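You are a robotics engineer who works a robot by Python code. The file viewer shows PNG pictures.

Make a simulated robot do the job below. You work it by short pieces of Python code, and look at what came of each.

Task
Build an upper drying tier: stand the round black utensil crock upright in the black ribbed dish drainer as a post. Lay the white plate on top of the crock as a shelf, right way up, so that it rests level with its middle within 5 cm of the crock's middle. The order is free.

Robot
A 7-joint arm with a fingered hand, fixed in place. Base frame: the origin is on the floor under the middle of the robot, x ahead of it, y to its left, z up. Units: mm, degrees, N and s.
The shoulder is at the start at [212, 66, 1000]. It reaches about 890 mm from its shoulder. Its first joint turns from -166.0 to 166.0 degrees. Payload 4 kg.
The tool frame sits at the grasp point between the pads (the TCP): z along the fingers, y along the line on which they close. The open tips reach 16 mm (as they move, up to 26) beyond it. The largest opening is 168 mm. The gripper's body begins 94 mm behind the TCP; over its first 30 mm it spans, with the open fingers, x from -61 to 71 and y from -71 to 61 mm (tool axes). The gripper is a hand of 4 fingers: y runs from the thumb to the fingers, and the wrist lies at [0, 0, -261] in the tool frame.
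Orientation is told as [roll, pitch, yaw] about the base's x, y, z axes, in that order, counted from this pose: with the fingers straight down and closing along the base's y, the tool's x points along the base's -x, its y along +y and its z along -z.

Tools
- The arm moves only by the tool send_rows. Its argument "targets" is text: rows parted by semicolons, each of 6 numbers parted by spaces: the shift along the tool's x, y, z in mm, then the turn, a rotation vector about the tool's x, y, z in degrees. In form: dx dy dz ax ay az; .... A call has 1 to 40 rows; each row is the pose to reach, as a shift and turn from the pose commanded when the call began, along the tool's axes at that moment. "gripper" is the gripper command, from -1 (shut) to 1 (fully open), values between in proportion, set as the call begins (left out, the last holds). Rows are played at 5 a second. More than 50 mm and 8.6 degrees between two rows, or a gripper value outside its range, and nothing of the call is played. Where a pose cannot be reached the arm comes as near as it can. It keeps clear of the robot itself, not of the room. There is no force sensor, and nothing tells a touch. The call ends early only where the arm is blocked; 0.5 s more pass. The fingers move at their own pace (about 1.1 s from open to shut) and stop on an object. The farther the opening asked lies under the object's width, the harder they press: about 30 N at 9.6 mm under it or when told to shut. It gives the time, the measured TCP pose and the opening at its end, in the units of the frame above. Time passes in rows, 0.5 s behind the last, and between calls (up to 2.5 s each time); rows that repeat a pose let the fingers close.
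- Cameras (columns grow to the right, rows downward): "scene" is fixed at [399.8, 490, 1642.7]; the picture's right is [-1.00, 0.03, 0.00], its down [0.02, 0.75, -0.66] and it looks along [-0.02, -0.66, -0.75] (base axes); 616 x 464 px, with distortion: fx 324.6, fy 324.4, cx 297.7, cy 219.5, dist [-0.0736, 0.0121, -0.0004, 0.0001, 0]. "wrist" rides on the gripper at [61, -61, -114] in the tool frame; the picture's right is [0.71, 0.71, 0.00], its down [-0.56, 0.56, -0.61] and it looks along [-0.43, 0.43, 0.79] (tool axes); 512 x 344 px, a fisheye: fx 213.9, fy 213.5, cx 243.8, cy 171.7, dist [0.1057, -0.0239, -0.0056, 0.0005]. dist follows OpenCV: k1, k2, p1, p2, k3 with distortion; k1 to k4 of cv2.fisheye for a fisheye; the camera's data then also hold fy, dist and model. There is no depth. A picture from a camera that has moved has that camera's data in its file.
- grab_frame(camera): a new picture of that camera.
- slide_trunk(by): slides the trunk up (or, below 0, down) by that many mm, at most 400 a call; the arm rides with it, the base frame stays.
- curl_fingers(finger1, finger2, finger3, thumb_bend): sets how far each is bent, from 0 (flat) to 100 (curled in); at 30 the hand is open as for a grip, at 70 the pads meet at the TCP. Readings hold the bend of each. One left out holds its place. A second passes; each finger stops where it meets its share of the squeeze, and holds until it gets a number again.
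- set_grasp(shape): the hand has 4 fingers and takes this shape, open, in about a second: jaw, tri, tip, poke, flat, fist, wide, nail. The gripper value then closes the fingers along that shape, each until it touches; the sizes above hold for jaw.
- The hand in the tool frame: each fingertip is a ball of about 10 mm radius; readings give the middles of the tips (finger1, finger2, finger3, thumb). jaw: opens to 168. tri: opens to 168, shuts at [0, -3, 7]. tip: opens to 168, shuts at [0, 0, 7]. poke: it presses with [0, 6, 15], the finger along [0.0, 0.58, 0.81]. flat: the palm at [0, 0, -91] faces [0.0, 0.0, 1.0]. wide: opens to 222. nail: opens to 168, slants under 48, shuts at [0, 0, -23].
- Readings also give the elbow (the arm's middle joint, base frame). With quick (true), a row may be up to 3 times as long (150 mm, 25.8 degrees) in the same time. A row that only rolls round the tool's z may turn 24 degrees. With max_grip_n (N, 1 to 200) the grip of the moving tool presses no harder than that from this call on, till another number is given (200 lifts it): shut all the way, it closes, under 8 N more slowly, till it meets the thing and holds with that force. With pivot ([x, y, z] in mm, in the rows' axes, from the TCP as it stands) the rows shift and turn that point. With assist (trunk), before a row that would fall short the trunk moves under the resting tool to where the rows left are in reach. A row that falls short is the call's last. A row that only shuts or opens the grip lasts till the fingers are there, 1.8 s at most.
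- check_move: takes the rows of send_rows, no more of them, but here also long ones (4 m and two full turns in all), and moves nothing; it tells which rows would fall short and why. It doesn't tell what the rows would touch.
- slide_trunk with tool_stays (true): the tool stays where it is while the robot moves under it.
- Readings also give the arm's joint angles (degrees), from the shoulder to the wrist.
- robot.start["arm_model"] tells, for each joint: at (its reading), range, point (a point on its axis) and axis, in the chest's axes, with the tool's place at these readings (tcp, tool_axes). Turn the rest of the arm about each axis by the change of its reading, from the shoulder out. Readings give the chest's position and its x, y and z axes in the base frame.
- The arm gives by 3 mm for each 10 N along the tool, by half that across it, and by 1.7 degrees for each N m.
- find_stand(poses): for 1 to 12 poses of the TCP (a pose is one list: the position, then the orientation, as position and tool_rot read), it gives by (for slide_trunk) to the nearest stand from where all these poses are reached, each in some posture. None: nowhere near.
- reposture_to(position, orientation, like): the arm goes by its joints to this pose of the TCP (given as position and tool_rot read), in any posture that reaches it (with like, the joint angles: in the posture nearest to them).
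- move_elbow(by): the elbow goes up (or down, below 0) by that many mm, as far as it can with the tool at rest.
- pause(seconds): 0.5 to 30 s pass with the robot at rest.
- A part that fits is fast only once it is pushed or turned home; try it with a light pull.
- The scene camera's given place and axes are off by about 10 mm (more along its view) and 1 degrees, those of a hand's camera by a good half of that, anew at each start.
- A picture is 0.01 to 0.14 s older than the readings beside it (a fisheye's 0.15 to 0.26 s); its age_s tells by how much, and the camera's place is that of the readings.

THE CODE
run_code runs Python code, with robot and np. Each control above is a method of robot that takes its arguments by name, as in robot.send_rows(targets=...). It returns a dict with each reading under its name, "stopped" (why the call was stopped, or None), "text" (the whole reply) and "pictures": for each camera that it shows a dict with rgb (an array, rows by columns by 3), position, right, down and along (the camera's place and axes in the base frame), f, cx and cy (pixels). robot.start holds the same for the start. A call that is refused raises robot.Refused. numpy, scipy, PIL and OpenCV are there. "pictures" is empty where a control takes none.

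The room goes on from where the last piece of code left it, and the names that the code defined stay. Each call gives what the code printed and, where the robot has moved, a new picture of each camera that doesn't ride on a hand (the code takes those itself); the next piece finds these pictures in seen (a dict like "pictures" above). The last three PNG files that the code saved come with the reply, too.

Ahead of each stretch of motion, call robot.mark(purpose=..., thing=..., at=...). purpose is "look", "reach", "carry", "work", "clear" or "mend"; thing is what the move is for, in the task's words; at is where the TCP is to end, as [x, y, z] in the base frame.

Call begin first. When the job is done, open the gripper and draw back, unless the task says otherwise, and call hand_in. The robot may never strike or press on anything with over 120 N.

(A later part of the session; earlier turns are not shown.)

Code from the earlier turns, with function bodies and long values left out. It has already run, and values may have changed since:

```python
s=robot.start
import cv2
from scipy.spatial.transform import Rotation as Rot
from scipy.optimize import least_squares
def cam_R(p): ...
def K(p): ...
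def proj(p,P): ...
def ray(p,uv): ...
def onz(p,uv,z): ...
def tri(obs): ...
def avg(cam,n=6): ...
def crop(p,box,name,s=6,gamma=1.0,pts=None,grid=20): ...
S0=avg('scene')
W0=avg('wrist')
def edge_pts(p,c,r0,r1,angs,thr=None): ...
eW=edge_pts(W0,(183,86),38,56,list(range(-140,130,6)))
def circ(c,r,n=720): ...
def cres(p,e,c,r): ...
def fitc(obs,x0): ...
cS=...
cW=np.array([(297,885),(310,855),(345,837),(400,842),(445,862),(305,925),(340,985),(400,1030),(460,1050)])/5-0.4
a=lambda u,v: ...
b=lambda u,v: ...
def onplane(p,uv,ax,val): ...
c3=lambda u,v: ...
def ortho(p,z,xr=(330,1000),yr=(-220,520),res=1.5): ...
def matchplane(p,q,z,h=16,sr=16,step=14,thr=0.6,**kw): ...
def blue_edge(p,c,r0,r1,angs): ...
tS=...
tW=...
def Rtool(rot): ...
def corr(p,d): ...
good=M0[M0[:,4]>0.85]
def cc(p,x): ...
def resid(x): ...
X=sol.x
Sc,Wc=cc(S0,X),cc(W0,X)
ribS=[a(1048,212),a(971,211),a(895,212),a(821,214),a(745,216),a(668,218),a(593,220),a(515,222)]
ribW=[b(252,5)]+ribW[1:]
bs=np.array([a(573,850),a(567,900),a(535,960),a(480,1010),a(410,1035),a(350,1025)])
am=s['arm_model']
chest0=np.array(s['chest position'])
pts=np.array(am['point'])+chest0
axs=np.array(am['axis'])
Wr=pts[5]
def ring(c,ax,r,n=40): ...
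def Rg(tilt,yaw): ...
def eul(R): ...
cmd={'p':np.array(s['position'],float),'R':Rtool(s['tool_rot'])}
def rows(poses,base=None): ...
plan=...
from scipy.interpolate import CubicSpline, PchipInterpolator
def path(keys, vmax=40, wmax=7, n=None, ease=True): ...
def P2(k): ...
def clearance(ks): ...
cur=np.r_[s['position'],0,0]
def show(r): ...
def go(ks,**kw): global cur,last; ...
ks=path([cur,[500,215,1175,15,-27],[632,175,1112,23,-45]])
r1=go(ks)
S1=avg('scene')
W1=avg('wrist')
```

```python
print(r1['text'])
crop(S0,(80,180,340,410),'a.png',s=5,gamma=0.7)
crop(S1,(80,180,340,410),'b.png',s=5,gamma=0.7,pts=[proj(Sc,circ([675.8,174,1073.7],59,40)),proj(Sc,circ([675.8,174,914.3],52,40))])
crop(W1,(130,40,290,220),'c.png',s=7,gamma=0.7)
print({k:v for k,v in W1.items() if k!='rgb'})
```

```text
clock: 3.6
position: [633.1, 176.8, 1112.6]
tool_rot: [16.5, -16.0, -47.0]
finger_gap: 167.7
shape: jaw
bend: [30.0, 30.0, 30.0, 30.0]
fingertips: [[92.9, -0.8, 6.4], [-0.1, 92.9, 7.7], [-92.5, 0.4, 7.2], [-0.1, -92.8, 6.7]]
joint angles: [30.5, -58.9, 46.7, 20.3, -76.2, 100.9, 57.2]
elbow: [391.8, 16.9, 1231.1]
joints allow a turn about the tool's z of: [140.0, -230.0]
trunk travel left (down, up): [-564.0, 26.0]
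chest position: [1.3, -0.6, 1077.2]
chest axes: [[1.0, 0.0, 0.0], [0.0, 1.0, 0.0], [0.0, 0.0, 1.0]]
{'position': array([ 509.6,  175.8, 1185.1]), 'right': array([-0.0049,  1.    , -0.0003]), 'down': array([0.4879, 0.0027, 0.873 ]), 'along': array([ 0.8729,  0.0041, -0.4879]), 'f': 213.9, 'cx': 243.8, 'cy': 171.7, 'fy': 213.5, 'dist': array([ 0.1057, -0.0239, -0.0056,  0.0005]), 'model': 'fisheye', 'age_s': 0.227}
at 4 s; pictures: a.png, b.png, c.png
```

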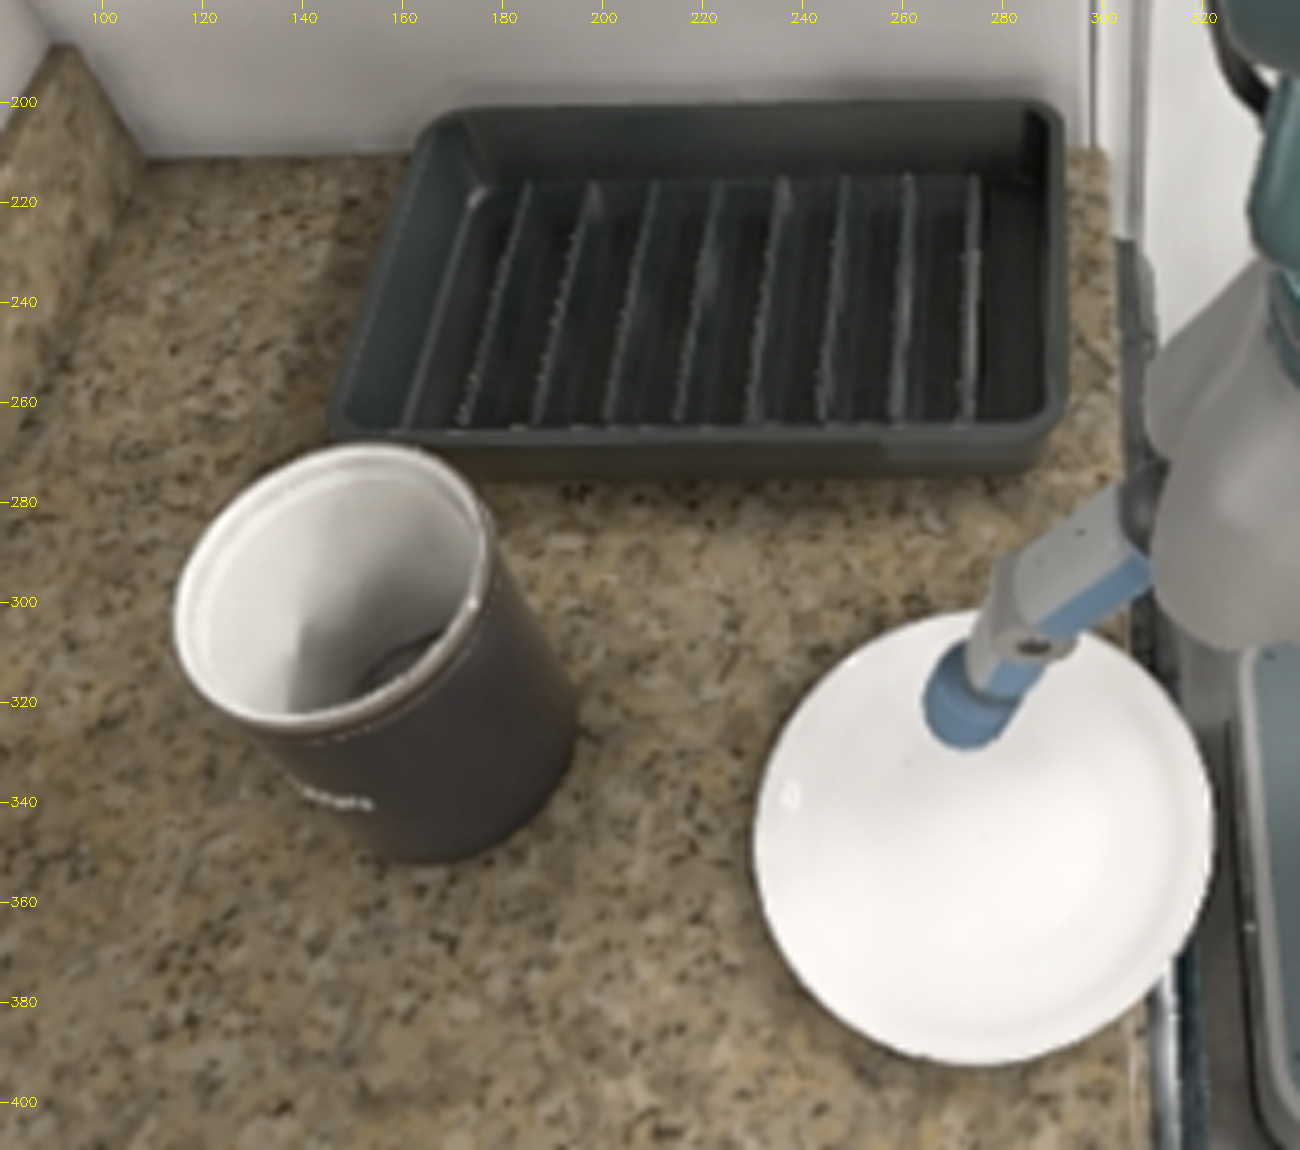

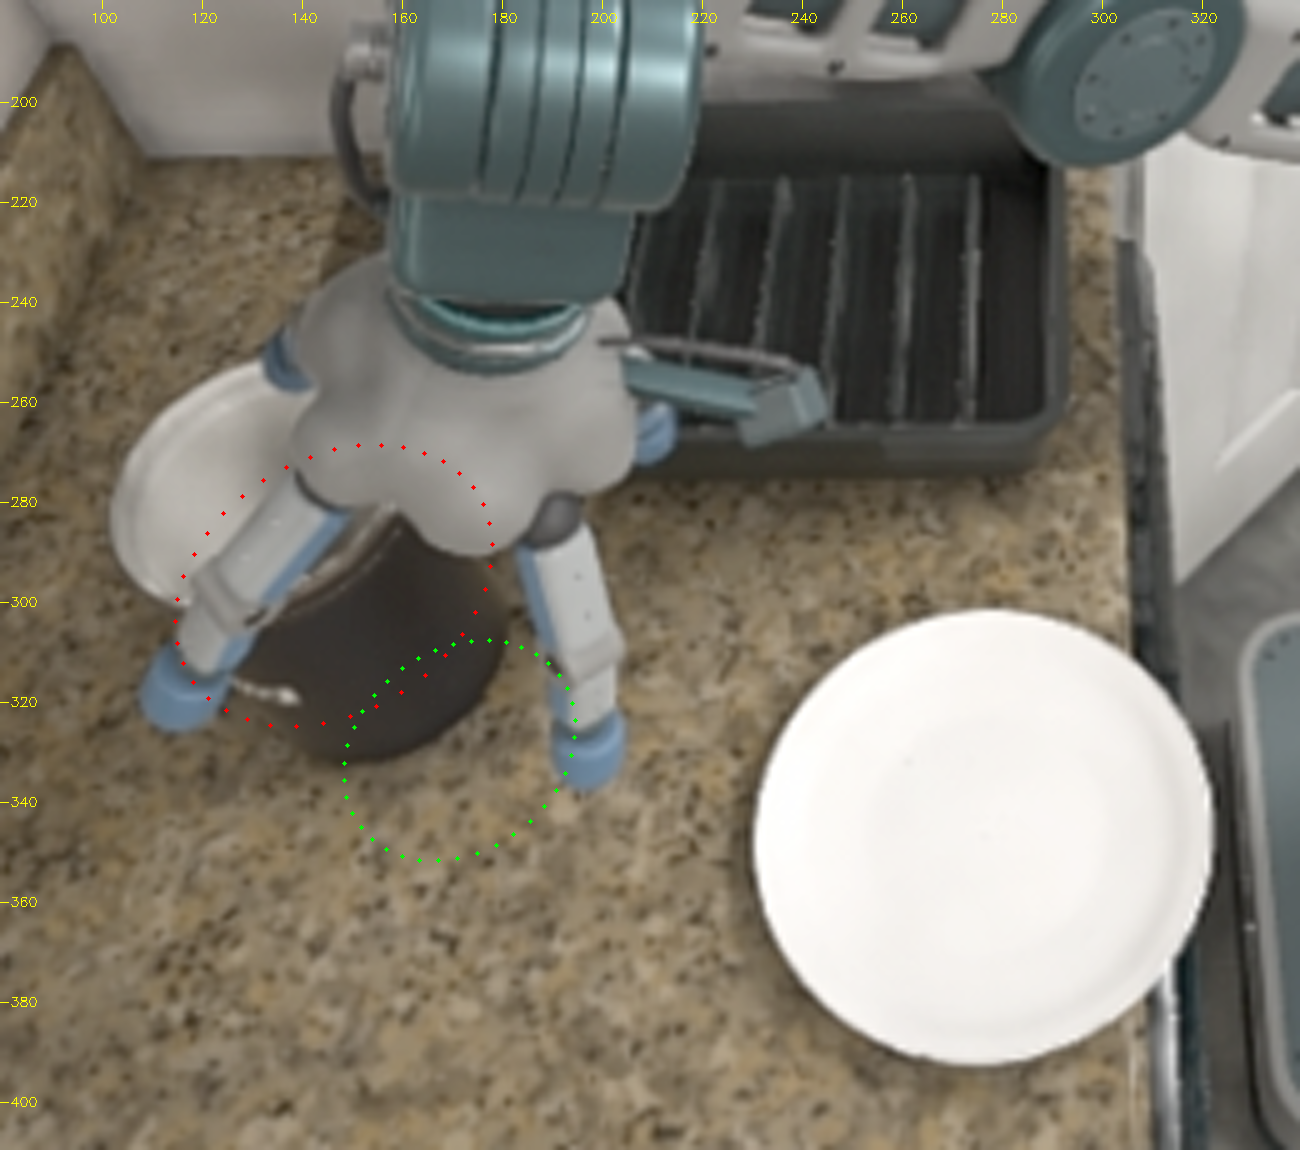

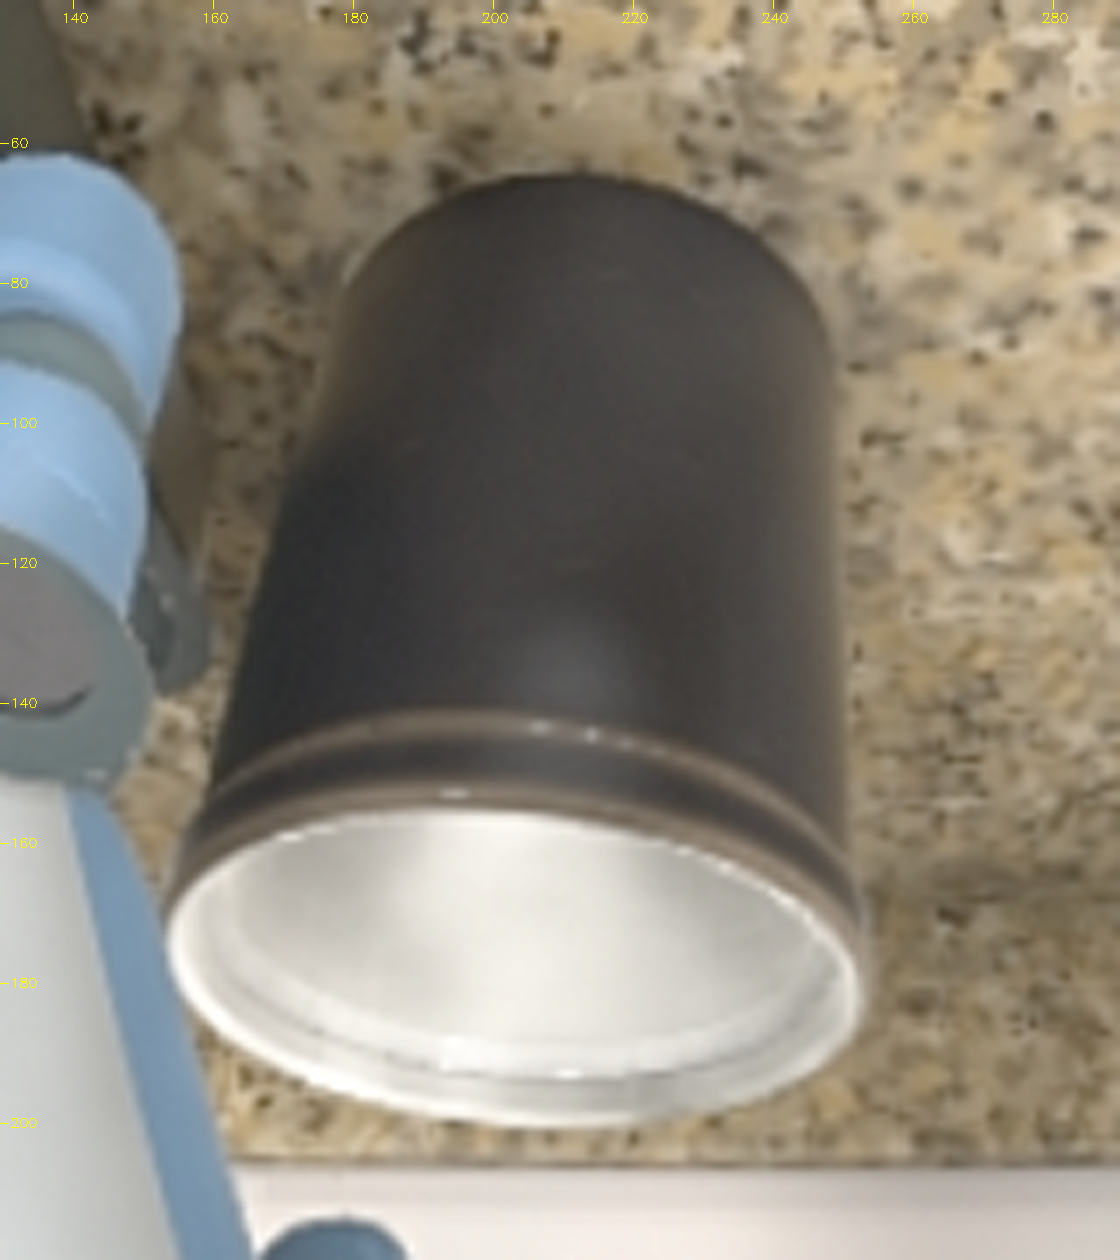

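```python
def matchc(p,q,**kw):
    # match with corrected cameras; pixel coordinates stay raw
    m=matchplane(cc(p,X),cc(q,X),X[12],**kw); return m
m1=matchc(S0,W1,thr=0.85); m2=matchc(W0,W1,thr=0.85)
print(len(m1),m1[:,7:].mean(0),m1[:,7:].std(0),len(m2),m2[:,7:].mean(0),m2[:,7:].std(0))
t=np.array(r1['position'])+np.array(r1['fingertips'])@Rtool(r1['tool_rot']).T; print(proj(Sc,t))
tS1={0:blue_edge(S1,(197,329.5),4,12,range(30,150,12)),1:blue_edge(S1,(116,317),4,13,range(70,190,12))}
pairs=[(S0,W0,good),(S0,W1,m1),(W0,W1,m2)]; tipobs=[(S0,s,tS),(W0,s,tW),(S1,r1,tS1)]
sol=least_squares(resid,X,loss='soft_l1'); X=sol.x
print(X.round(2)); print(np.sqrt(np.diag(np.linalg.inv(sol.jac.T@sol.jac))).round(2)); print(np.std(sol.fun[15:15+2*(len(good)+len(m1)+len(m2))])*0.6,(sol.fun[-20:]*1.5).round(1))
Sc,Wc,W1c=cc(S0,X),cc(W0,X),cc(W1,X)
eS1=edge_pts(S1,(276,347),38,52,[a_ for a_ in range(0,360,6) if not 28<a_<52])
print('plate',fitc([(Sc,eS1),(Wc,eW)],[450,200,930,105]))
print('crock old',fitc([(Sc,cS),(Wc,cW)],[700,200,1080,60]))
cW1=np.array([(168,945),(190,890),(260,843),(360,816),(480,807),(600,820),(720,857),(810,915),(858,975),(850,1030),(780,1085),(680,1115),(570,1127),(440,1115),(320,1080),(220,1020)])/7+[130,40]-.43
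cS1=np.array([(258,361),(200,385),(150,425),(118,475),(110,520),(125,565),(160,597)])/5+[80,180]-.4
ck,e=fitc([(Sc,cS1),(W1c,cW1)],[720,130,1074,59]); print('crock new',ck,e)
bW=np.array([(345,290),(400,220),(480,185),(565,174),(660,190),(750,235),(820,315)])/7+[130,40]-.43
bS=np.array([(503,630),(487,685),(440,735),(390,757),(345,762)])/5+[80,180]-.4
print('base',fitc([(Sc,bS),(W1c,bW)],[720,130,920,54]))
```

```text
96 [ 7.41279263 -4.66508799] [0.97132898 0.58193786] 21 [ 8.68404508 -4.75781283] [0.20203339 0.7249602 ]
[[192.04357091 328.1476687 ]
 [110.37541565 315.98920033]
 [133.97103168 250.39628281]
 [203.70538312 264.44613188]]
[  2.03  -9.29  20.14  -0.53  -0.44  -0.29  -0.89  -6.06  -8.76   0.05  -0.37   0.35 907.24   3.03  -0.14  11.38]
[1.32 1.56 1.26 0.11 0.12 0.1  0.39 1.46 1.51 0.08 0.07 0.06 2.69 0.55 1.8  0.57]
0.08033174373319137 [ 0.9  0.4  0.2  0.6  1.2  0.9  2.6  0.6  1.1  0.1  2.1  0.8  1.5  1.5  0.6  0.1 -0.3  0.2 -0.2  0.1]
plate (array([440.72718171, 212.80799125, 928.30317479,  99.90697712]), np.float64(0.5857305094853577))
crock old (array([ 687.33593855,  169.07254553, 1071.44942931,   60.70316855]), np.float64(1.0375605654803124))
crock new [ 734.07050633  123.40272899 1067.24081099   60.65947698] 1.6391408967653576
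base (array([732.16034627, 121.17129351, 907.11944658,  56.7606677 ]), np.float64(2.0880965866164156))
at 4 s; pictures: none, as the robot has not moved
```

```python
q0=np.array(am['at'])
def fk(q,chest=chest0):
    P=np.array(am['point'],float); A=np.array(am['axis'],float); t=np.array(am['tcp'],float); R=np.array(am['tool_axes'],float).T
    P=P.copy(); A=A.copy()
    for i in range(7):
        r=Rot.from_rotvec(A[i]/np.linalg.norm(A[i])*np.radians(q[i]-q0[i])).as_matrix()
        P[i+1:]=(P[i+1:]-P[i])@r.T+P[i]; A[i+1:]=A[i+1:]@r.T; t=r@(t-P[i])+P[i]; R=r@R
    return P+chest,A,t+chest,R
P,A,t,R=fk(r1['joint angles'],np.array(r1['chest position'])); print(P.round(),A.round(2),t.round(1))
def ikpath(ks,q,chest):
    q=np.array(q,float); out=[]; rg=np.array(am['range'])
    for k in ks:
        p,Rt=P2(k)
        def f(x):
            _,_,t,R=fk(x,chest); return np.r_[t-p,5*Rot.from_matrix(R@Rt.T).as_rotvec(degrees=True),0.05*(x-q)]
        q=least_squares(f,np.clip(q,rg[:,0]+.01,rg[:,1]-.01),bounds=(rg[:,0],rg[:,1])).x; out.append(q)
    return np.array(out)
for tl in (16,20):
    ks=path([cur,[695,130,1108,24,-45],[730,122,1045,tl,-45]])
    qs=ikpath(ks,r1['joint angles'],np.array(r1['chest position']))
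    for k,q in zip(ks,qs):
        P,A,_,_=fk(q,np.array(r1['chest position'])); print(k.round(),q.round(),'wr',P[5].round(),'j5top',(P[4]-45*A[4]).round(),A[4].round(2))
print('wall line',onz(Sc,[c3(330,633),c3(400,633),c3(480,632),c3(900,630)],X[12]).round())
print('cab corner', onplane(Sc,[c3(462,168)],1,-200).round(), onplane(Sc,[c3(462,168)],1,-180).round())
print('back', onz(W1c,[[280,167.5],[330,167]],X[12]).round())
P,A,t,R=fk(r1['joint angles'],np.array(r1['chest position']))
crop(S1,(120,100,420,300),'a.png',s=5,pts=[proj(Sc,np.vstack([ring(P[5]+A[5]*d,A[5],33) for d in (-33,33)])),proj(Sc,[P[4]-A[4]*d for d in range(0,61,10)]),proj(Sc,ring(P[4]-A[4]*33,A[4],33))])
```

```text
[[  61.   -1.  918.]
 [ 204.  -85.  997.]
 [ 204.  -85. 1077.]
 [ 394.   18. 1231.]
 [ 553.  103. 1347.]
 [ 533.  175. 1354.]
 [ 560.  175. 1289.]] [[ 0.    0.   -1.  ]
 [ 0.    0.   -1.  ]
 [-0.48  0.88  0.  ]
 [-0.48  0.88  0.  ]
 [ 0.34  0.19 -0.92]
 [-0.9  -0.22 -0.38]
 [ 0.39  0.   -0.92]] [ 633.9  175.8 1113.4]
[ 646.  164. 1112.   23.  -45.] [ 31. -57.  48.  19. -77. 100.  56.] wr [ 542.  164. 1351.] j5top [ 544.   83. 1385.] [ 0.36  0.18 -0.92]
[ 675.  141. 1110.   24.  -45.] [ 28. -50.  49.  16. -76.  99.  51.] wr [ 569.  141. 1349.] j5top [ 563.   61. 1382.] [ 0.39  0.15 -0.91]
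[ 697.  129. 1107.   24.  -45.] [ 25. -43.  51.  14. -74.  98.  45.] wr [ 591.  129. 1346.] j5top [ 577.   49. 1377.] [ 0.4   0.13 -0.91]
[ 714.  125. 1091.   22.  -45.] [ 21. -36.  53.  13. -70.  96.  40.] wr [ 617.  125. 1332.] j5top [ 596.   46. 1364.] [ 0.38  0.11 -0.92]
[ 727.  122. 1060.   18.  -45.] [ 17. -30.  56.  15. -66.  94.  34.] wr [ 646.  122. 1308.] j5top [ 619.   45. 1341.] [ 0.32  0.08 -0.94]
[ 730.  122. 1045.   16.  -45.] [ 15. -28.  57.  15. -64.  94.  31.] wr [ 658.  122. 1296.] j5top [ 629.   46. 1329.] [ 0.29  0.06 -0.95]
[ 645.  164. 1112.   23.  -45.] [ 31. -57.  48.  19. -77. 101.  56.] wr [ 541.  164. 1351.] j5top [ 544.   84. 1386.] [ 0.36  0.18 -0.92]
[ 672.  143. 1111.   24.  -45.] [ 28. -50.  49.  16. -76.  99.  51.] wr [ 566.  143. 1349.] j5top [ 561.   62. 1382.] [ 0.39  0.16 -0.91]
[ 694.  130. 1108.   24.  -45.] [ 25. -43.  51.  14. -74.  98.  46.] wr [ 588.  130. 1346.] j5top [ 575.   50. 1378.] [ 0.4   0.13 -0.91]
[ 712.  125. 1093.   23.  -45.] [ 22. -38.  54.  12. -72.  97.  42.] wr [ 610.  125. 1332.] j5top [ 592.   46. 1364.] [ 0.4   0.11 -0.91]
[ 726.  122. 1061.   21.  -45.] [ 20. -35.  59.   9. -72.  95.  40.] wr [ 632.  122. 1304.] j5top [ 612.   44. 1337.] [ 0.37  0.09 -0.93]
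[ 730.  122. 1045.   20.  -45.] [ 20. -34.  61.   8. -72.  95.  40.] wr [ 641.  122. 1290.] j5top [ 621.   44. 1323.] [ 0.35  0.09 -0.93]
wall line [[ 974. -211.  907.]
 [ 898. -210.  907.]
 [ 813. -209.  907.]
 [ 381. -203.  907.]]
cab corner [[ 676. -200. 1374.]] [[ 668. -180. 1382.]]
back [[972. 267. 907.]
 [969. 402. 907.]]
at 4 s; pictures: a.png
```

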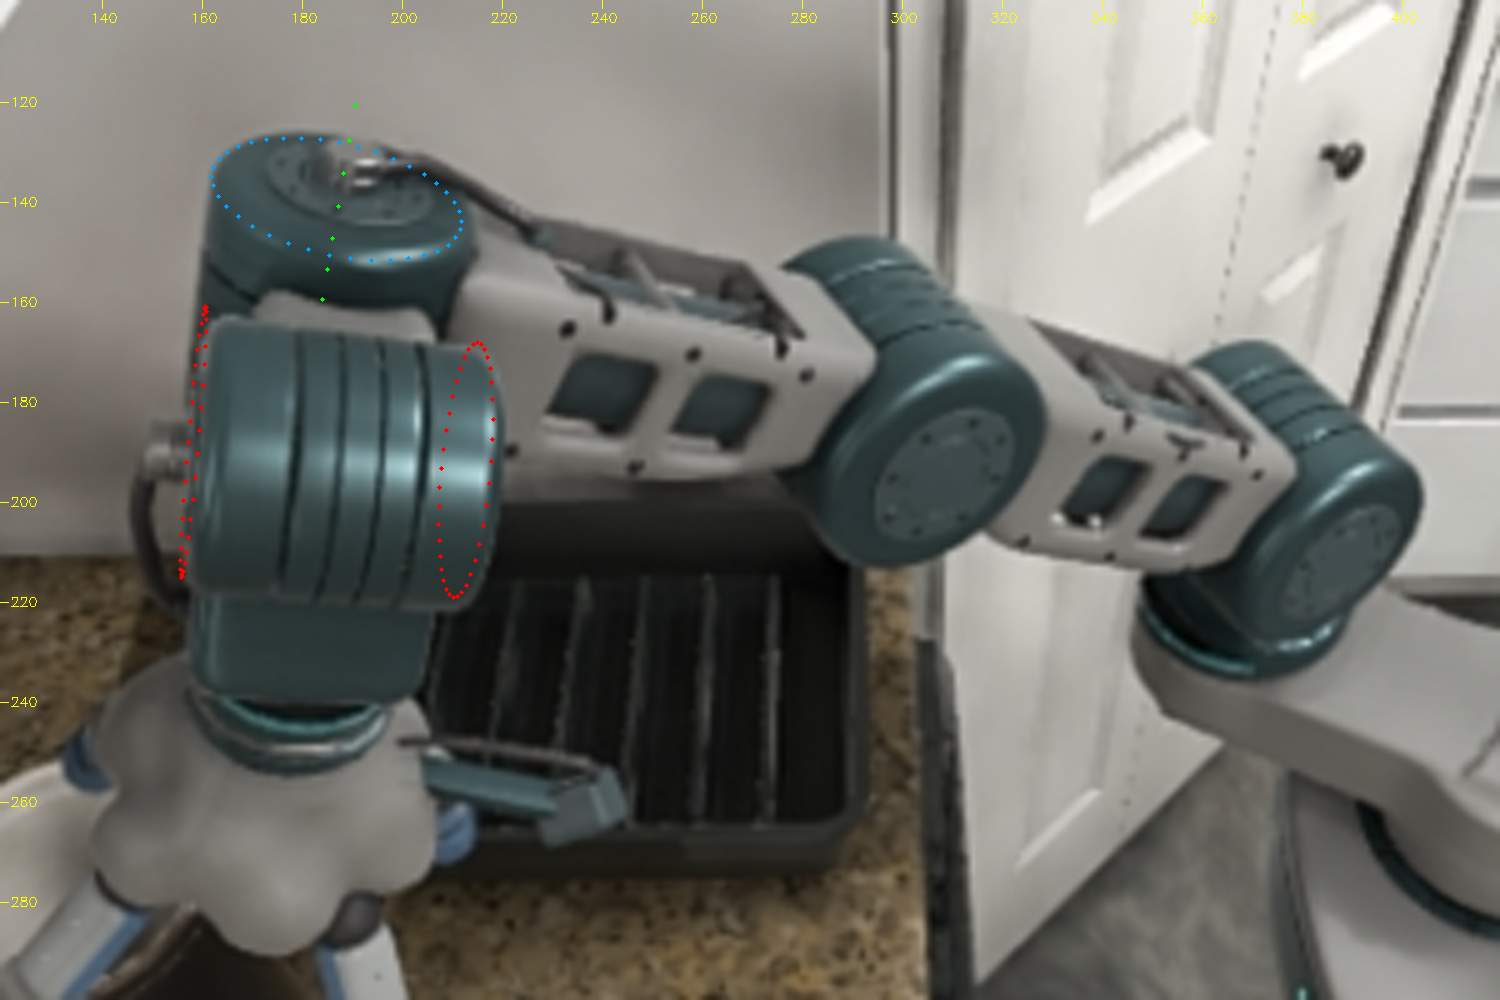

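```python
k1=path([np.r_[s['position'],0,0],[500,215,1175,15,-27],[632,175,1112,23,-45]])
print(ikpath(k1,q0,chest0).round())
S1b=avg('scene'); W1b=avg('wrist')
print(np.abs(cv2.GaussianBlur(W1b['rgb'].astype(float)-W1['rgb'],(0,0),1)).max(),np.abs(cv2.GaussianBlur(S1b['rgb'].astype(float)-S1['rgb'],(0,0),1)).max())
ksg=path([cur,[700,129,1100,25,-45],[730.5,122.5,1046,17,-45]],vmax=22,wmax=4)
qs=ikpath(ksg,r1['joint angles'],np.array(r1['chest position']))
def tipclear(ks,c,r,ztop,tips):
    o=[]
    for k in ks:
        p,R=P2(k); T=p+np.array(tips)@R.T; d=np.hypot(*(T[:,:2]-c).T)-r; h=T[:,2]-ztop
        o.append((np.hypot(np.maximum(d,0),np.maximum(h,0))-12).min())
    return np.round(o)
print(ksg.round(),clearance(ksg),tipclear(ksg,[733,122.5],61,1072,r1['fingertips']))
kc=path([ksg[-1],[690,120,1075,17,-45],[600,90,1125,17,-45],[530,-30,1125,17,-45],[520,-66,1100,17,-45]])
qc=ikpath(kc,qs[-1],np.array(r1['chest position']))
for k,q in zip(kc,qc):
    P,A,_,_=fk(q,np.array(r1['chest position'])); print(k.round(),q.round(),'sh',P[2].round(),'el',P[3].round(),'j5',P[4].round(),'wr',P[5].round())
print(robot.check_move(targets=rows([P2(k) for k in np.vstack([ksg,kc])]))['text'])
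```

```text
[[-23. -38.  -7.  73.  -1. 113. -27.]
 [-22. -37.  -7.  75.  -4. 112. -25.]
 [-21. -35.  -8.  76.  -9. 110. -21.]
 [-19. -31.  -8.  78. -16. 107. -15.]
 [-17. -27.  -8.  80. -25. 104.  -8.]
 [-16. -22.  -7.  80. -37. 101.   2.]
 [-15. -16.  -3.  78. -54.  98.  16.]
 [-13. -14.   3.  73. -73.  97.  35.]
 [ -2. -26.  11.  64. -84.  98.  51.]
 [ 12. -44.  21.  53. -84.  99.  57.]
 [ 20. -52.  29.  43. -84. 100.  61.]
 [ 25. -55.  36.  35. -84. 100.  62.]
 [ 26. -55.  41.  28. -84. 101.  64.]
 [ 27. -55.  44.  25. -84. 100.  64.]
 [ 27. -55.  45.  23. -84. 100.  64.]]
1.6736188705177726 9.797082786836961
[[ 638.  171. 1112.   23.  -45.]
 [ 651.  160. 1111.   24.  -45.]
 [ 669.  147. 1109.   25.  -45.]
 [ 685.  136. 1105.   25.  -45.]
 [ 698.  130. 1101.   25.  -45.]
 [ 709.  127. 1094.   24.  -45.]
 [ 718.  124. 1081.   23.  -45.]
 [ 725.  123. 1064.   20.  -45.]
 [ 729.  123. 1052.   18.  -45.]
 [ 730.  123. 1046.   17.  -45.]] [74. 65. 54. 47. 36. 26. 18. 16. 21. 25.] [47. 47. 46. 43. 36. 29. 21. 14. 16. 17.]
[ 723.  122. 1051.   17.  -45.] [ 17. -30.  57.  15. -68.  94.  35.] sh [ 220.  -50. 1077.] el [ 452.    5. 1192.] j5 [ 637.   49. 1292.] wr [ 647.  122. 1301.]
[ 706.  121. 1064.   17.  -45.] [ 21. -35.  53.  19. -70.  95.  39.] sh [ 217.  -59. 1077.] el [ 441.   -1. 1206.] j5 [ 624.   47. 1305.] wr [ 630.  121. 1313.]
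[ 679.  119. 1082.   17.  -45.] [ 26. -42.  48.  24. -73.  95.  44.] sh [ 211.  -72. 1077.] el [ 421.  -10. 1226.] j5 [ 604.   44. 1325.] wr [ 603.  119. 1331.]
[ 647.  111. 1104.   17.  -45.] [ 31. -49.  42.  31. -75.  95.  48.] sh [ 204.  -85. 1077.] el [ 395.  -23. 1250.] j5 [ 576.   36. 1348.] wr [ 571.  111. 1353.]
[ 616.   99. 1121.   17.  -45.] [ 36. -55.  36.  37. -78.  96.  51.] sh [ 196.  -97. 1077.] el [ 369.  -38. 1269.] j5 [ 550.   25. 1366.] wr [ 540.   99. 1371.]
[ 592.   83. 1125.   17.  -45.] [ 42. -61.  34.  40. -82.  96.  56.] sh [ 185. -112. 1077.] el [ 350.  -54. 1276.] j5 [ 531.   10. 1371.] wr [ 515.   83. 1374.]
[ 570.   56. 1125.   17.  -45.] [ 52. -71.  33.  40. -84.  95.  57.] sh [ 163. -132. 1077.] el [ 328.  -78. 1277.] j5 [ 510.  -17. 1372.] wr [ 494.   56. 1374.]
[ 551.   21. 1125.   17.  -45.] [ 64. -79.  33.  40. -84.  94.  54.] sh [ 134. -150. 1077.] el [ 302. -104. 1276.] j5 [ 487.  -53. 1372.] wr [ 475.   21. 1374.]
[ 536.  -15. 1125.   17.  -45.] [ 74. -85.  34.  39. -84.  93.  50.] sh [ 107. -160. 1077.] el [ 279. -126. 1276.] j5 [ 467.  -89. 1372.] wr [ 459.  -15. 1374.]
[ 526.  -42. 1121.   17.  -45.] [ 82. -90.  35.  38. -84.  92.  46.] sh [  83. -165. 1077.] el [ 262. -142. 1271.] j5 [ 452. -117. 1368.] wr [ 450.  -42. 1370.]
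[ 521.  -59. 1107.   17.  -45.] [ 91. -95.  39.  34. -84.  91.  44.] sh [  60. -167. 1077.] el [ 253. -150. 1257.] j5 [ 444. -134. 1354.] wr [ 445.  -59. 1356.]
[ 520.  -66. 1100.   17.  -45.] [ 94. -98.  41.  32. -84.  91.  43.] sh [  50. -166. 1077.] el [ 250. -153. 1251.] j5 [ 441. -141. 1347.] wr [ 444.  -66. 1349.]
every row is in reach
fingertips at the last pose, as now bent (base frame): [[460.0, 0.0, 1075.0], [585.0, 0.0, 1113.0], [585.0, -132.0, 1113.0], [460.0, -132.0, 1075.0]]
at 4 s; pictures: scene
```

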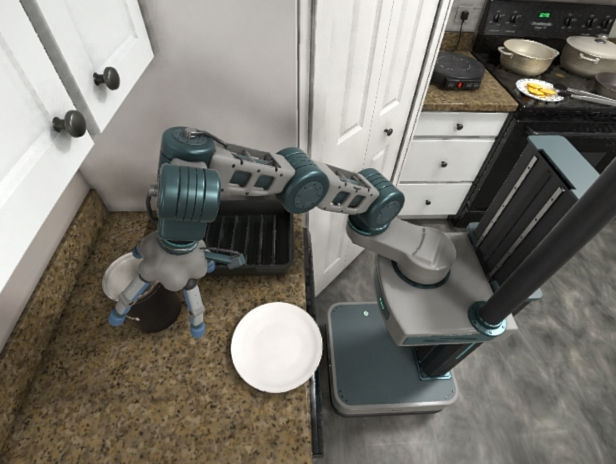

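```python
def Rg(tilt,yaw,az=0): return Rot.from_euler('z',az,degrees=True).as_matrix()@Rot.from_euler('y',-tilt,degrees=True).as_matrix()@Rtool([0,0,yaw])
def P2(k): return (np.array(k[:3],float),Rg(*k[3:]))
def path(keys,vmax=40,wmax=7,n=None,ease=True):
    Kk=np.array(keys,float); w=np.array([1,1,1]+[vmax/wmax]*3)
    d=np.r_[0,np.cumsum(np.linalg.norm(np.diff(Kk*w,axis=0),axis=1))]
    f=PchipInterpolator(d,Kk) if len(Kk)>2 else (lambda t:Kk[0]+np.outer(t/d[-1],Kk[1]-Kk[0]))
    n=n or max(2,int(np.ceil(d[-1]/vmax*1.33)))
    t=np.linspace(0,1,n+1); tt=np.linspace(0,1,1001); v=np.minimum(1,np.minimum(tt,1-tt)/0.25+0.08) if ease else np.ones_like(tt)
    S=np.r_[0,np.cumsum((v[1:]+v[:-1])/2)]; S/=S[-1]
    return f(np.interp(t,tt,S)[1:]*d[-1])
cur=np.r_[cur,0]
def sim(ks,q,pr=True):
    ch=np.array(last['chest position']); qc=ikpath(ks,q,ch)
    for k,q in zip(ks,qc):
        P,A,_,_=fk(q,ch)
        if pr: print(k.round(),q.round(),'sh',P[2,:2].round(),'el',P[3].round(),'j5',P[4].round(),'wr',P[5].round())
    return qc
for az,az2 in ((15,-12),(15,-25),(22,-20)):
    print(az,az2)
    ksg=path([cur,[700,126,1100,25,-45,az*.7],[730.5,122,1046,17,-45,az]],vmax=22,wmax=4)
    qs=sim(ksg,r1['joint angles'])
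    kc=path([ksg[-1],[690,115,1075,17,-45,az],[600,80,1125,17,-45,az*.6+az2*.4],[530,-30,1125,17,-45,az2*.85],[520,-66,1100,17,-45,az2]])
    qc=sim(kc,qs[-1])
```

```text
1345.]
[ 683.  133. 1106.   25.  -45.    8.] [ 30. -48.  51.  14. -81.  94.  45.] sh [206. -83.] el [ 421.  -11. 1214.] j5 [ 588.   44. 1337.] wr [ 574.  118. 1342.]
[ 694.  128. 1102.   25.  -45.   10.] [ 28. -45.  52.  13. -81.  93.  42.] sh [208. -79.] el [ 427.  -15. 1210.] j5 [ 596.   35. 1333.] wr [ 586.  109. 1339.]
[ 704.  125. 1098.   25.  -45.   11.] [ 27. -41.  53.  12. -80.  92.  38.] sh [210. -75.] el [ 433.  -15. 1206.] j5 [ 603.   30. 1329.] wr [ 596.  104. 1334.]
[ 712.  124. 1089.   24.  -45.   12.] [ 24. -38.  54.  12. -78.  90.  34.] sh [212. -69.] el [ 439.  -15. 1203.] j5 [ 613.   27. 1321.] wr [ 609.  101. 1327.]
[ 720.  123. 1075.   22.  -45.   13.] [ 22. -34.  55.  14. -76.  89.  30.] sh [216. -62.] el [ 445.  -13. 1199.] j5 [ 625.   26. 1311.] wr [ 626.  100. 1317.]
[ 726.  122. 1060.   19.  -45.   14.] [ 19. -30.  55.  16. -73.  89.  25.] sh [218. -54.] el [ 451.   -9. 1196.] j5 [ 635.   26. 1299.] wr [ 642.  101. 1306.]
[ 729.  122. 1050.   18.  -45.   15.] [ 17. -27.  56.  17. -71.  89.  22.] sh [220. -49.] el [ 454.   -6. 1195.] j5 [ 642.   28. 1292.] wr [ 652.  102. 1299.]
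[ 730.  122. 1046.   17.  -45.   15.] [ 16. -26.  56.  18. -70.  88.  20.] sh [221. -46.] el [ 455.   -5. 1194.] j5 [ 645.   29. 1288.] wr [ 657.  102. 1295.]
[ 723.  121. 1051.   17.  -45.   15.] [ 17. -28.  55.  19. -71.  89.  22.] sh [220. -50.] el [ 451.   -8. 1199.] j5 [ 640.   27. 1294.] wr [ 650.  101. 1301.]
[ 707.  119. 1063.   17.  -45.   15.] [ 20. -32.  52.  22. -74.  89.  26.] sh [217. -59.] el [ 441.  -14. 1212.] j5 [ 629.   24. 1307.] wr [ 634.   99. 1312.]
[ 685.  114. 1078.   17.  -45.   15.] [ 25. -37.  48.  26. -78.  89.  31.] sh [212. -70.] el [ 425.  -23. 1227.] j5 [ 612.   19. 1323.] wr [ 611.   94. 1328.]
[ 658.  107. 1096.   17.  -45.   12.] [ 29. -44.  43.  30. -80.  91.  37.] sh [206. -82.] el [ 404.  -32. 1245.] j5 [ 590.   16. 1342.] wr [ 584.   90. 1346.]
[ 634.   98. 1113.   17.  -45.    7.] [ 33. -49.  38.  35. -80.  93.  44.] sh [200. -92.] el [ 383.  -39. 1261.] j5 [ 567.   14. 1358.] wr [ 558.   88. 1362.]
[ 611.   87. 1123.   17.  -45.    2.] [ 37. -55.  35.  38. -81.  95.  51.] sh [ 193. -101.] el [ 364.  -47. 1272.] j5 [ 546.   11. 1369.] wr [ 535.   85. 1373.]
[ 592.   74. 1125.   17.  -45.   -3.] [ 43. -61.  33.  40. -82.  96.  58.] sh [ 183. -113.] el [ 349.  -57. 1276.] j5 [ 531.    4. 1372.] wr [ 516.   78. 1374.]
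[ 574.   54. 1125.   17.  -45.   -8.] [ 49. -68.  33.  41. -84.  97.  64.] sh [ 170. -126.] el [ 333.  -71. 1279.] j5 [ 516.   -9. 1372.] wr [ 499.   64. 1374.]
[ 558.   29. 1125.   17.  -45.  -12.] [ 57. -74.  32.  42. -84.  98.  68.] sh [ 153. -139.] el [ 315.  -87. 1280.] j5 [ 499.  -28. 1372.] wr [ 483.   45. 1374.]
[ 544.    2. 1125.   17.  -45.  -17.] [ 64. -80.  32.  43. -84.  99.  70.] sh [ 135. -149.] el [ 297. -103. 1282.] j5 [ 484.  -50. 1372.] wr [ 471.   24. 1374.]
[ 532.  -25. 1125.   17.  -45.  -21.] [ 70. -83.  31.  43. -84.  99.  72.] sh [ 118. -157.] el [ 281. -118. 1282.] j5 [ 471.  -72. 1372.] wr [ 461.    2. 1374.]
[ 525.  -46. 1118.   17.  -45.  -23.] [ 77. -88.  34.  41. -84. 100.  72.] sh [  98. -162.] el [ 271. -128. 1275.] j5 [ 462.  -90. 1365.] wr [ 455.  -16. 1367.]
[ 521.  -60. 1105.   17.  -45.  -24.] [ 84. -94.  38.  37. -84.  99.  72.] sh [  78. -166.] el [ 265. -135. 1263.] j5 [ 457. -103. 1353.] wr [ 452.  -28. 1355.]
[ 520.  -66. 1100.   17.  -45.  -25.] [ 87. -96.  39.  35. -84.  99.  71.] sh [  70. -166.] el [ 262. -138. 1257.] j5 [ 454. -109. 1347.] wr [ 451.  -34. 1349.]
22 -20
[ 635.  172. 1112.   23.  -45.    1.] [ 32. -60.  47.  19. -77. 101.  58.] sh [203. -88.] el [ 394.   14. 1229.] j5 [ 553.   99. 1345.] wr [ 532.  171. 1352.]
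[ 642.  166. 1112.   24.  -45.    2.] [ 32. -58.  48.  18. -79. 100.  56.] sh [202. -88.] el [ 398.   10. 1227.] j5 [ 558.   89. 1345.] wr [ 538.  161. 1351.]
[ 653.  156. 1111.   24.  -45.    5.] [ 32. -56.  49.  17. -80.  98.  53.] sh [202. -88.] el [ 404.    2. 1224.] j5 [ 566.   75. 1344.] wr [ 547.  147. 1349.]
[ 665.  146. 1109.   25.  -45.    8.] [ 31. -53.  50.  16. -81.  96.  49.] sh [203. -87.] el [ 411.   -6. 1220.] j5 [ 575.   59. 1342.] wr [ 558.  131. 1347.]
[ 677.  137. 1107.   25.  -45.   10.] [ 31. -49.  50.  15. -82.  94.  45.] sh [204. -85.] el [ 417.  -12. 1217.] j5 [ 584.   45. 1339.] wr [ 569.  118. 1344.]
[ 687.  131. 1105.   25.  -45.   12.] [ 29. -46.  51.  14. -82.  92.  41.] sh [206. -82.] el [ 423.  -17. 1214.] j5 [ 592.   33. 1337.] wr [ 579.  107. 1341.]
[ 696.  127. 1101.   25.  -45.   15.] [ 28. -43.  52.  13. -82.  90.  37.] sh [208. -78.] el [ 429.  -20. 1211.] j5 [ 599.   25. 1333.] wr [ 590.   99. 1338.]
[ 705.  125. 1097.   25.  -45.   17.] [ 26. -39.  53.  13. -81.  89.  33.] sh [210. -74.] el [ 434.  -21. 1208.] j5 [ 607.   19. 1329.] wr [ 600.   94. 1334.]
[ 713.  124. 1087.   23.  -45.   18.] [ 24. -36.  53.  14. -79.  87.  28.] sh [213. -68.] el [ 440.  -21. 1205.] j5 [ 617.   16. 1321.] wr [ 614.   91. 1326.]
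[ 720.  123. 1073.   21.  -45.   20.] [ 21. -31.  54.  16. -77.  86.  23.] sh [216. -60.] el [ 446.  -18. 1203.] j5 [ 628.   16. 1310.] wr [ 631.   90. 1316.]
[ 726.  122. 1059.   19.  -45.   21.] [ 18. -27.  54.  18. -74.  86.  18.] sh [219. -52.] el [ 450.  -14. 1201.] j5 [ 638.   17. 1299.] wr [ 646.   91. 1306.]
[ 729.  122. 1050.   18.  -45.   22.] [ 16. -25.  55.  19. -72.  86.  14.] sh [221. -46.] el [ 453.  -11. 1199.] j5 [ 644.   19. 1292.] wr [ 656.   93. 1299.]
[ 730.  122. 1046.   17.  -45.   22.] [ 15. -24.  55.  20. -71.  86.  13.] sh [222. -44.] el [ 454.   -9. 1199.] j5 [ 647.   20. 1289.] wr [ 660.   93. 1295.]
[ 724.  121. 1051.   17.  -45.   22.] [ 16. -25.  54.  21. -72.  86.  15.] sh [221. -47.] el [ 450.  -11. 1204.] j5 [ 643.   19. 1294.] wr [ 653.   93. 1300.]
[ 710.  119. 1062.   17.  -45.   22.] [ 19. -29.  51.  23. -75.  86.  18.] sh [218. -55.] el [ 442.  -17. 1214.] j5 [ 633.   16. 1306.] wr [ 639.   90. 1311.]
[ 689.  115. 1076.   17.  -45.   22.] [ 23. -34.  47.  26. -79.  87.  23.] sh [214. -65.] el [ 428.  -25. 1228.] j5 [ 618.   11. 1321.] wr [ 618.   86. 1325.]
[ 664.  108. 1092.   17.  -45.   20.] [ 27. -39.  43.  30. -82.  88.  29.] sh [209. -77.] el [ 410.  -33. 1244.] j5 [ 598.    7. 1338.] wr [ 593.   82. 1342.]
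[ 641.  101. 1108.   17.  -45.   16.] [ 31. -45.  39.  34. -83.  89.  36.] sh [203. -87.] el [ 390.  -41. 1259.] j5 [ 576.    6. 1355.] wr [ 567.   80. 1358.]
[ 619.   91. 1120.   17.  -45.   10.] [ 35. -51.  35.  37. -83.  92.  43.] sh [197. -97.] el [ 371.  -48. 1270.] j5 [ 556.    4. 1367.] wr [ 544.   78. 1370.]
[ 600.   80. 1125.   17.  -45.    5.] [ 40. -57.  34.  39. -84.  93.  50.] sh [ 188. -108.] el [ 356.  -56. 1276.] j5 [ 539.   -0. 1372.] wr [ 524.   73. 1374.]
[ 584.   65. 1125.   17.  -45.    1.] [ 47. -65.  33.  40. -84.  95.  55.] sh [ 175. -122.] el [ 340.  -68. 1277.] j5 [ 523.   -9. 1372.] wr [ 507.   64. 1374.]
[ 568.   45. 1125.   17.  -45.   -4.] [ 54. -72.  33.  41. -84.  96.  60.] sh [ 160. -135.] el [ 324.  -82. 1278.] j5 [ 507.  -23. 1372.] wr [ 492.   51. 1374.]
[ 554.   22. 1125.   17.  -45.   -9.] [ 60. -77.  33.  41. -84.  97.  64.] sh [ 143. -145.] el [ 308.  -95. 1279.] j5 [ 493.  -40. 1372.] wr [ 478.   34. 1374.]
[ 541.   -3. 1125.   17.  -45.  -13.] [ 67. -82.  32.  42. -84.  98.  66.] sh [ 127. -153.] el [ 292. -109. 1280.] j5 [ 479.  -59. 1372.] wr [ 467.   15. 1374.]
[ 531.  -27. 1125.   17.  -45.  -17.] [ 72. -85.  32.  42. -84.  98.  67.] sh [ 111. -159.] el [ 278. -122. 1280.] j5 [ 467.  -80. 1372.] wr [ 458.   -6. 1374.]
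[ 525.  -47. 1117.   17.  -45.  -19.] [ 80. -90.  35.  39. -84.  98.  67.] sh [  91. -164.] el [ 268. -132. 1272.] j5 [ 458.  -97. 1364.] wr [ 452.  -22. 1366.]
[ 521.  -60. 1105.   17.  -45.  -20.] [ 86. -95.  39.  35. -84.  98.  66.] sh [  72. -166.] el [ 262. -138. 1260.] j5 [ 453. -109. 1352.] wr [ 450.  -34. 1355.]
[ 520.  -66. 1100.   17.  -45.  -20.] [ 89. -97.  40.  34. -84.  98.  66.] sh [  64. -167.] el [ 259. -141. 1254.] j5 [ 451. -115. 1347.] wr [ 448.  -40. 1349.]
at 4 s; pictures: none, as the robot has not moved
```

```python
d5=lambda u,v:np.array([u/5+120-.4,v/5+100-.4])
print('door bottom',onz(Sc,[d5(980,985),d5(1100,865),d5(1215,755)],10).round())
print('door right edge bottom etc',onz(Sc,[[392,232]],10).round())
print('counter2',onz(Sc,[[430,111],[517,111]],907).round())
crop(S1,(280,0,480,330),'a.png',s=4)
```

```text
door bottom [[ 287. -378.   10.]
 [ 139. -529.   10.]
 [ -18. -683.   10.]]
door right edge bottom etc [[-231. -825.   10.]]
counter2 [[-193. -771.  907.]
 [-594. -781.  907.]]
at 4 s; pictures: a.png
```

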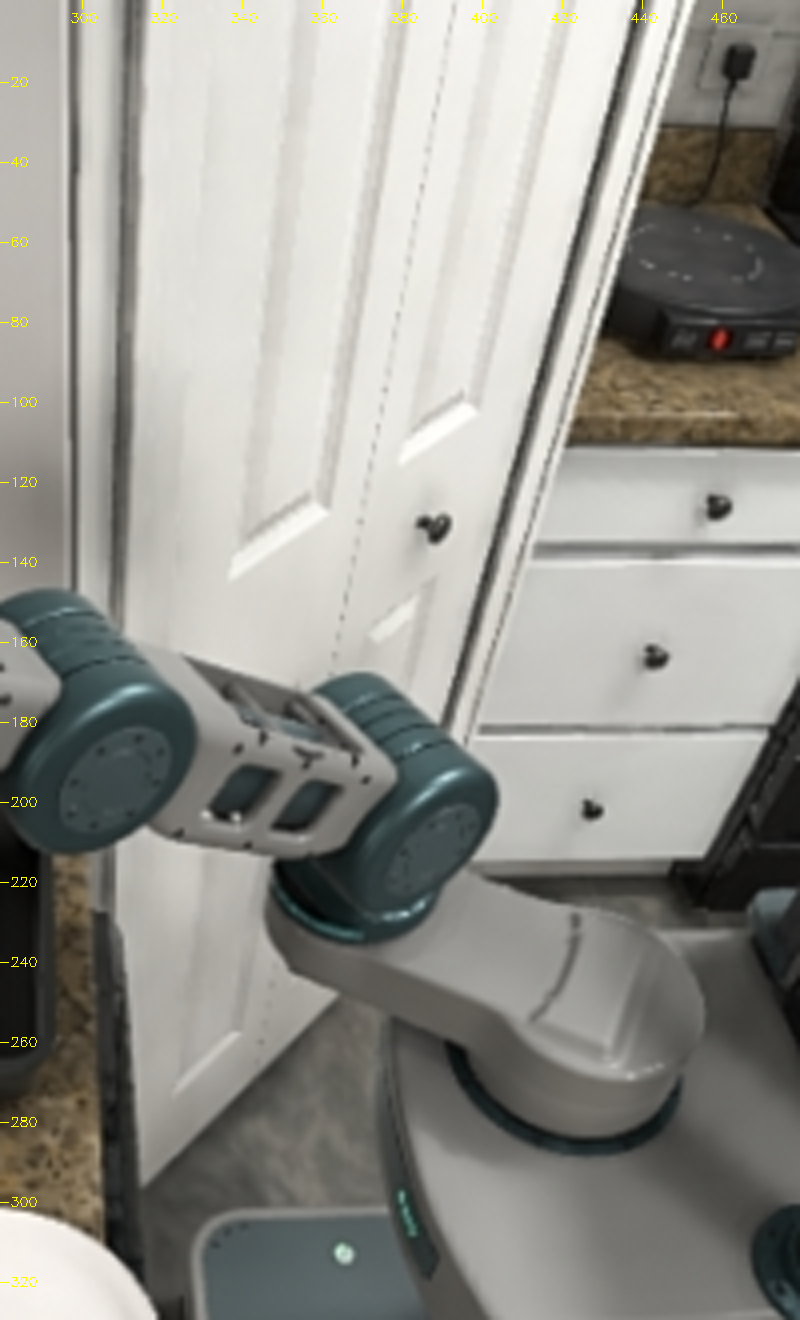

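```python
az=10
off=Rg(17,-45,az)@[0,0,9]
G=np.r_[np.array([733.3,122.6,1038])-off-[0.5,1,0],17,-45,az]; print(G)
ksg=path([cur,[699,124,1100,25,-45,az*.7],G],vmax=22,wmax=4)
print(clearance(ksg),tipclear(ksg,[733,122.5],61,1072,r1['fingertips']))
robot.mark(purpose='reach',thing='round black utensil crock',at=G[:3].round().tolist())
r2=go(ksg)
S2=avg('scene'); W2=avg('wrist')
crop(W2,(0,0,512,344),'b.png',s=3,pts=[proj(cc(W2,X),circ(ck[:3],ck[3],40)),proj(cc(W2,X),circ([733,122,X[12]],55,40))])
crop(S2,(50,120,290,360),'a.png',s=5)
```

```text
[ 730.20863071  121.14307168 1046.6067428    17.          -45.           10.        ]
[75. 67. 58. 52. 43. 34. 24. 16. 16. 21. 24.] [47. 48. 47. 44. 41. 35. 29. 19. 14. 16. 17.]
{'stopped': None, 'clock': 6.5, 'position': [730.7, 122.1, 1047.1], 'tool_rot': [12.2, -12.0, -36.1], 'finger_gap': 167.7, 'bend': [30.0, 30.0, 30.0, 30.0], 'fingertips': [[92.9, -0.8, 6.4], [-0.1, 92.9, 7.7], [-92.5, 0.4, 7.2], [-0.1, -92.8, 6.7]], 'joint angles': [18.4, -30.2, 57.7, 15.1, -65.5, 90.6, 22.0], 'elbow': [454.0, -3.9, 1192.9], 'chest position': [0.1, 1.1, 1080.6]}
err [0.5 1.  0.5] [-0.04 -0.06  0.18]
at 7 s; pictures: scene, b.png, a.png
```

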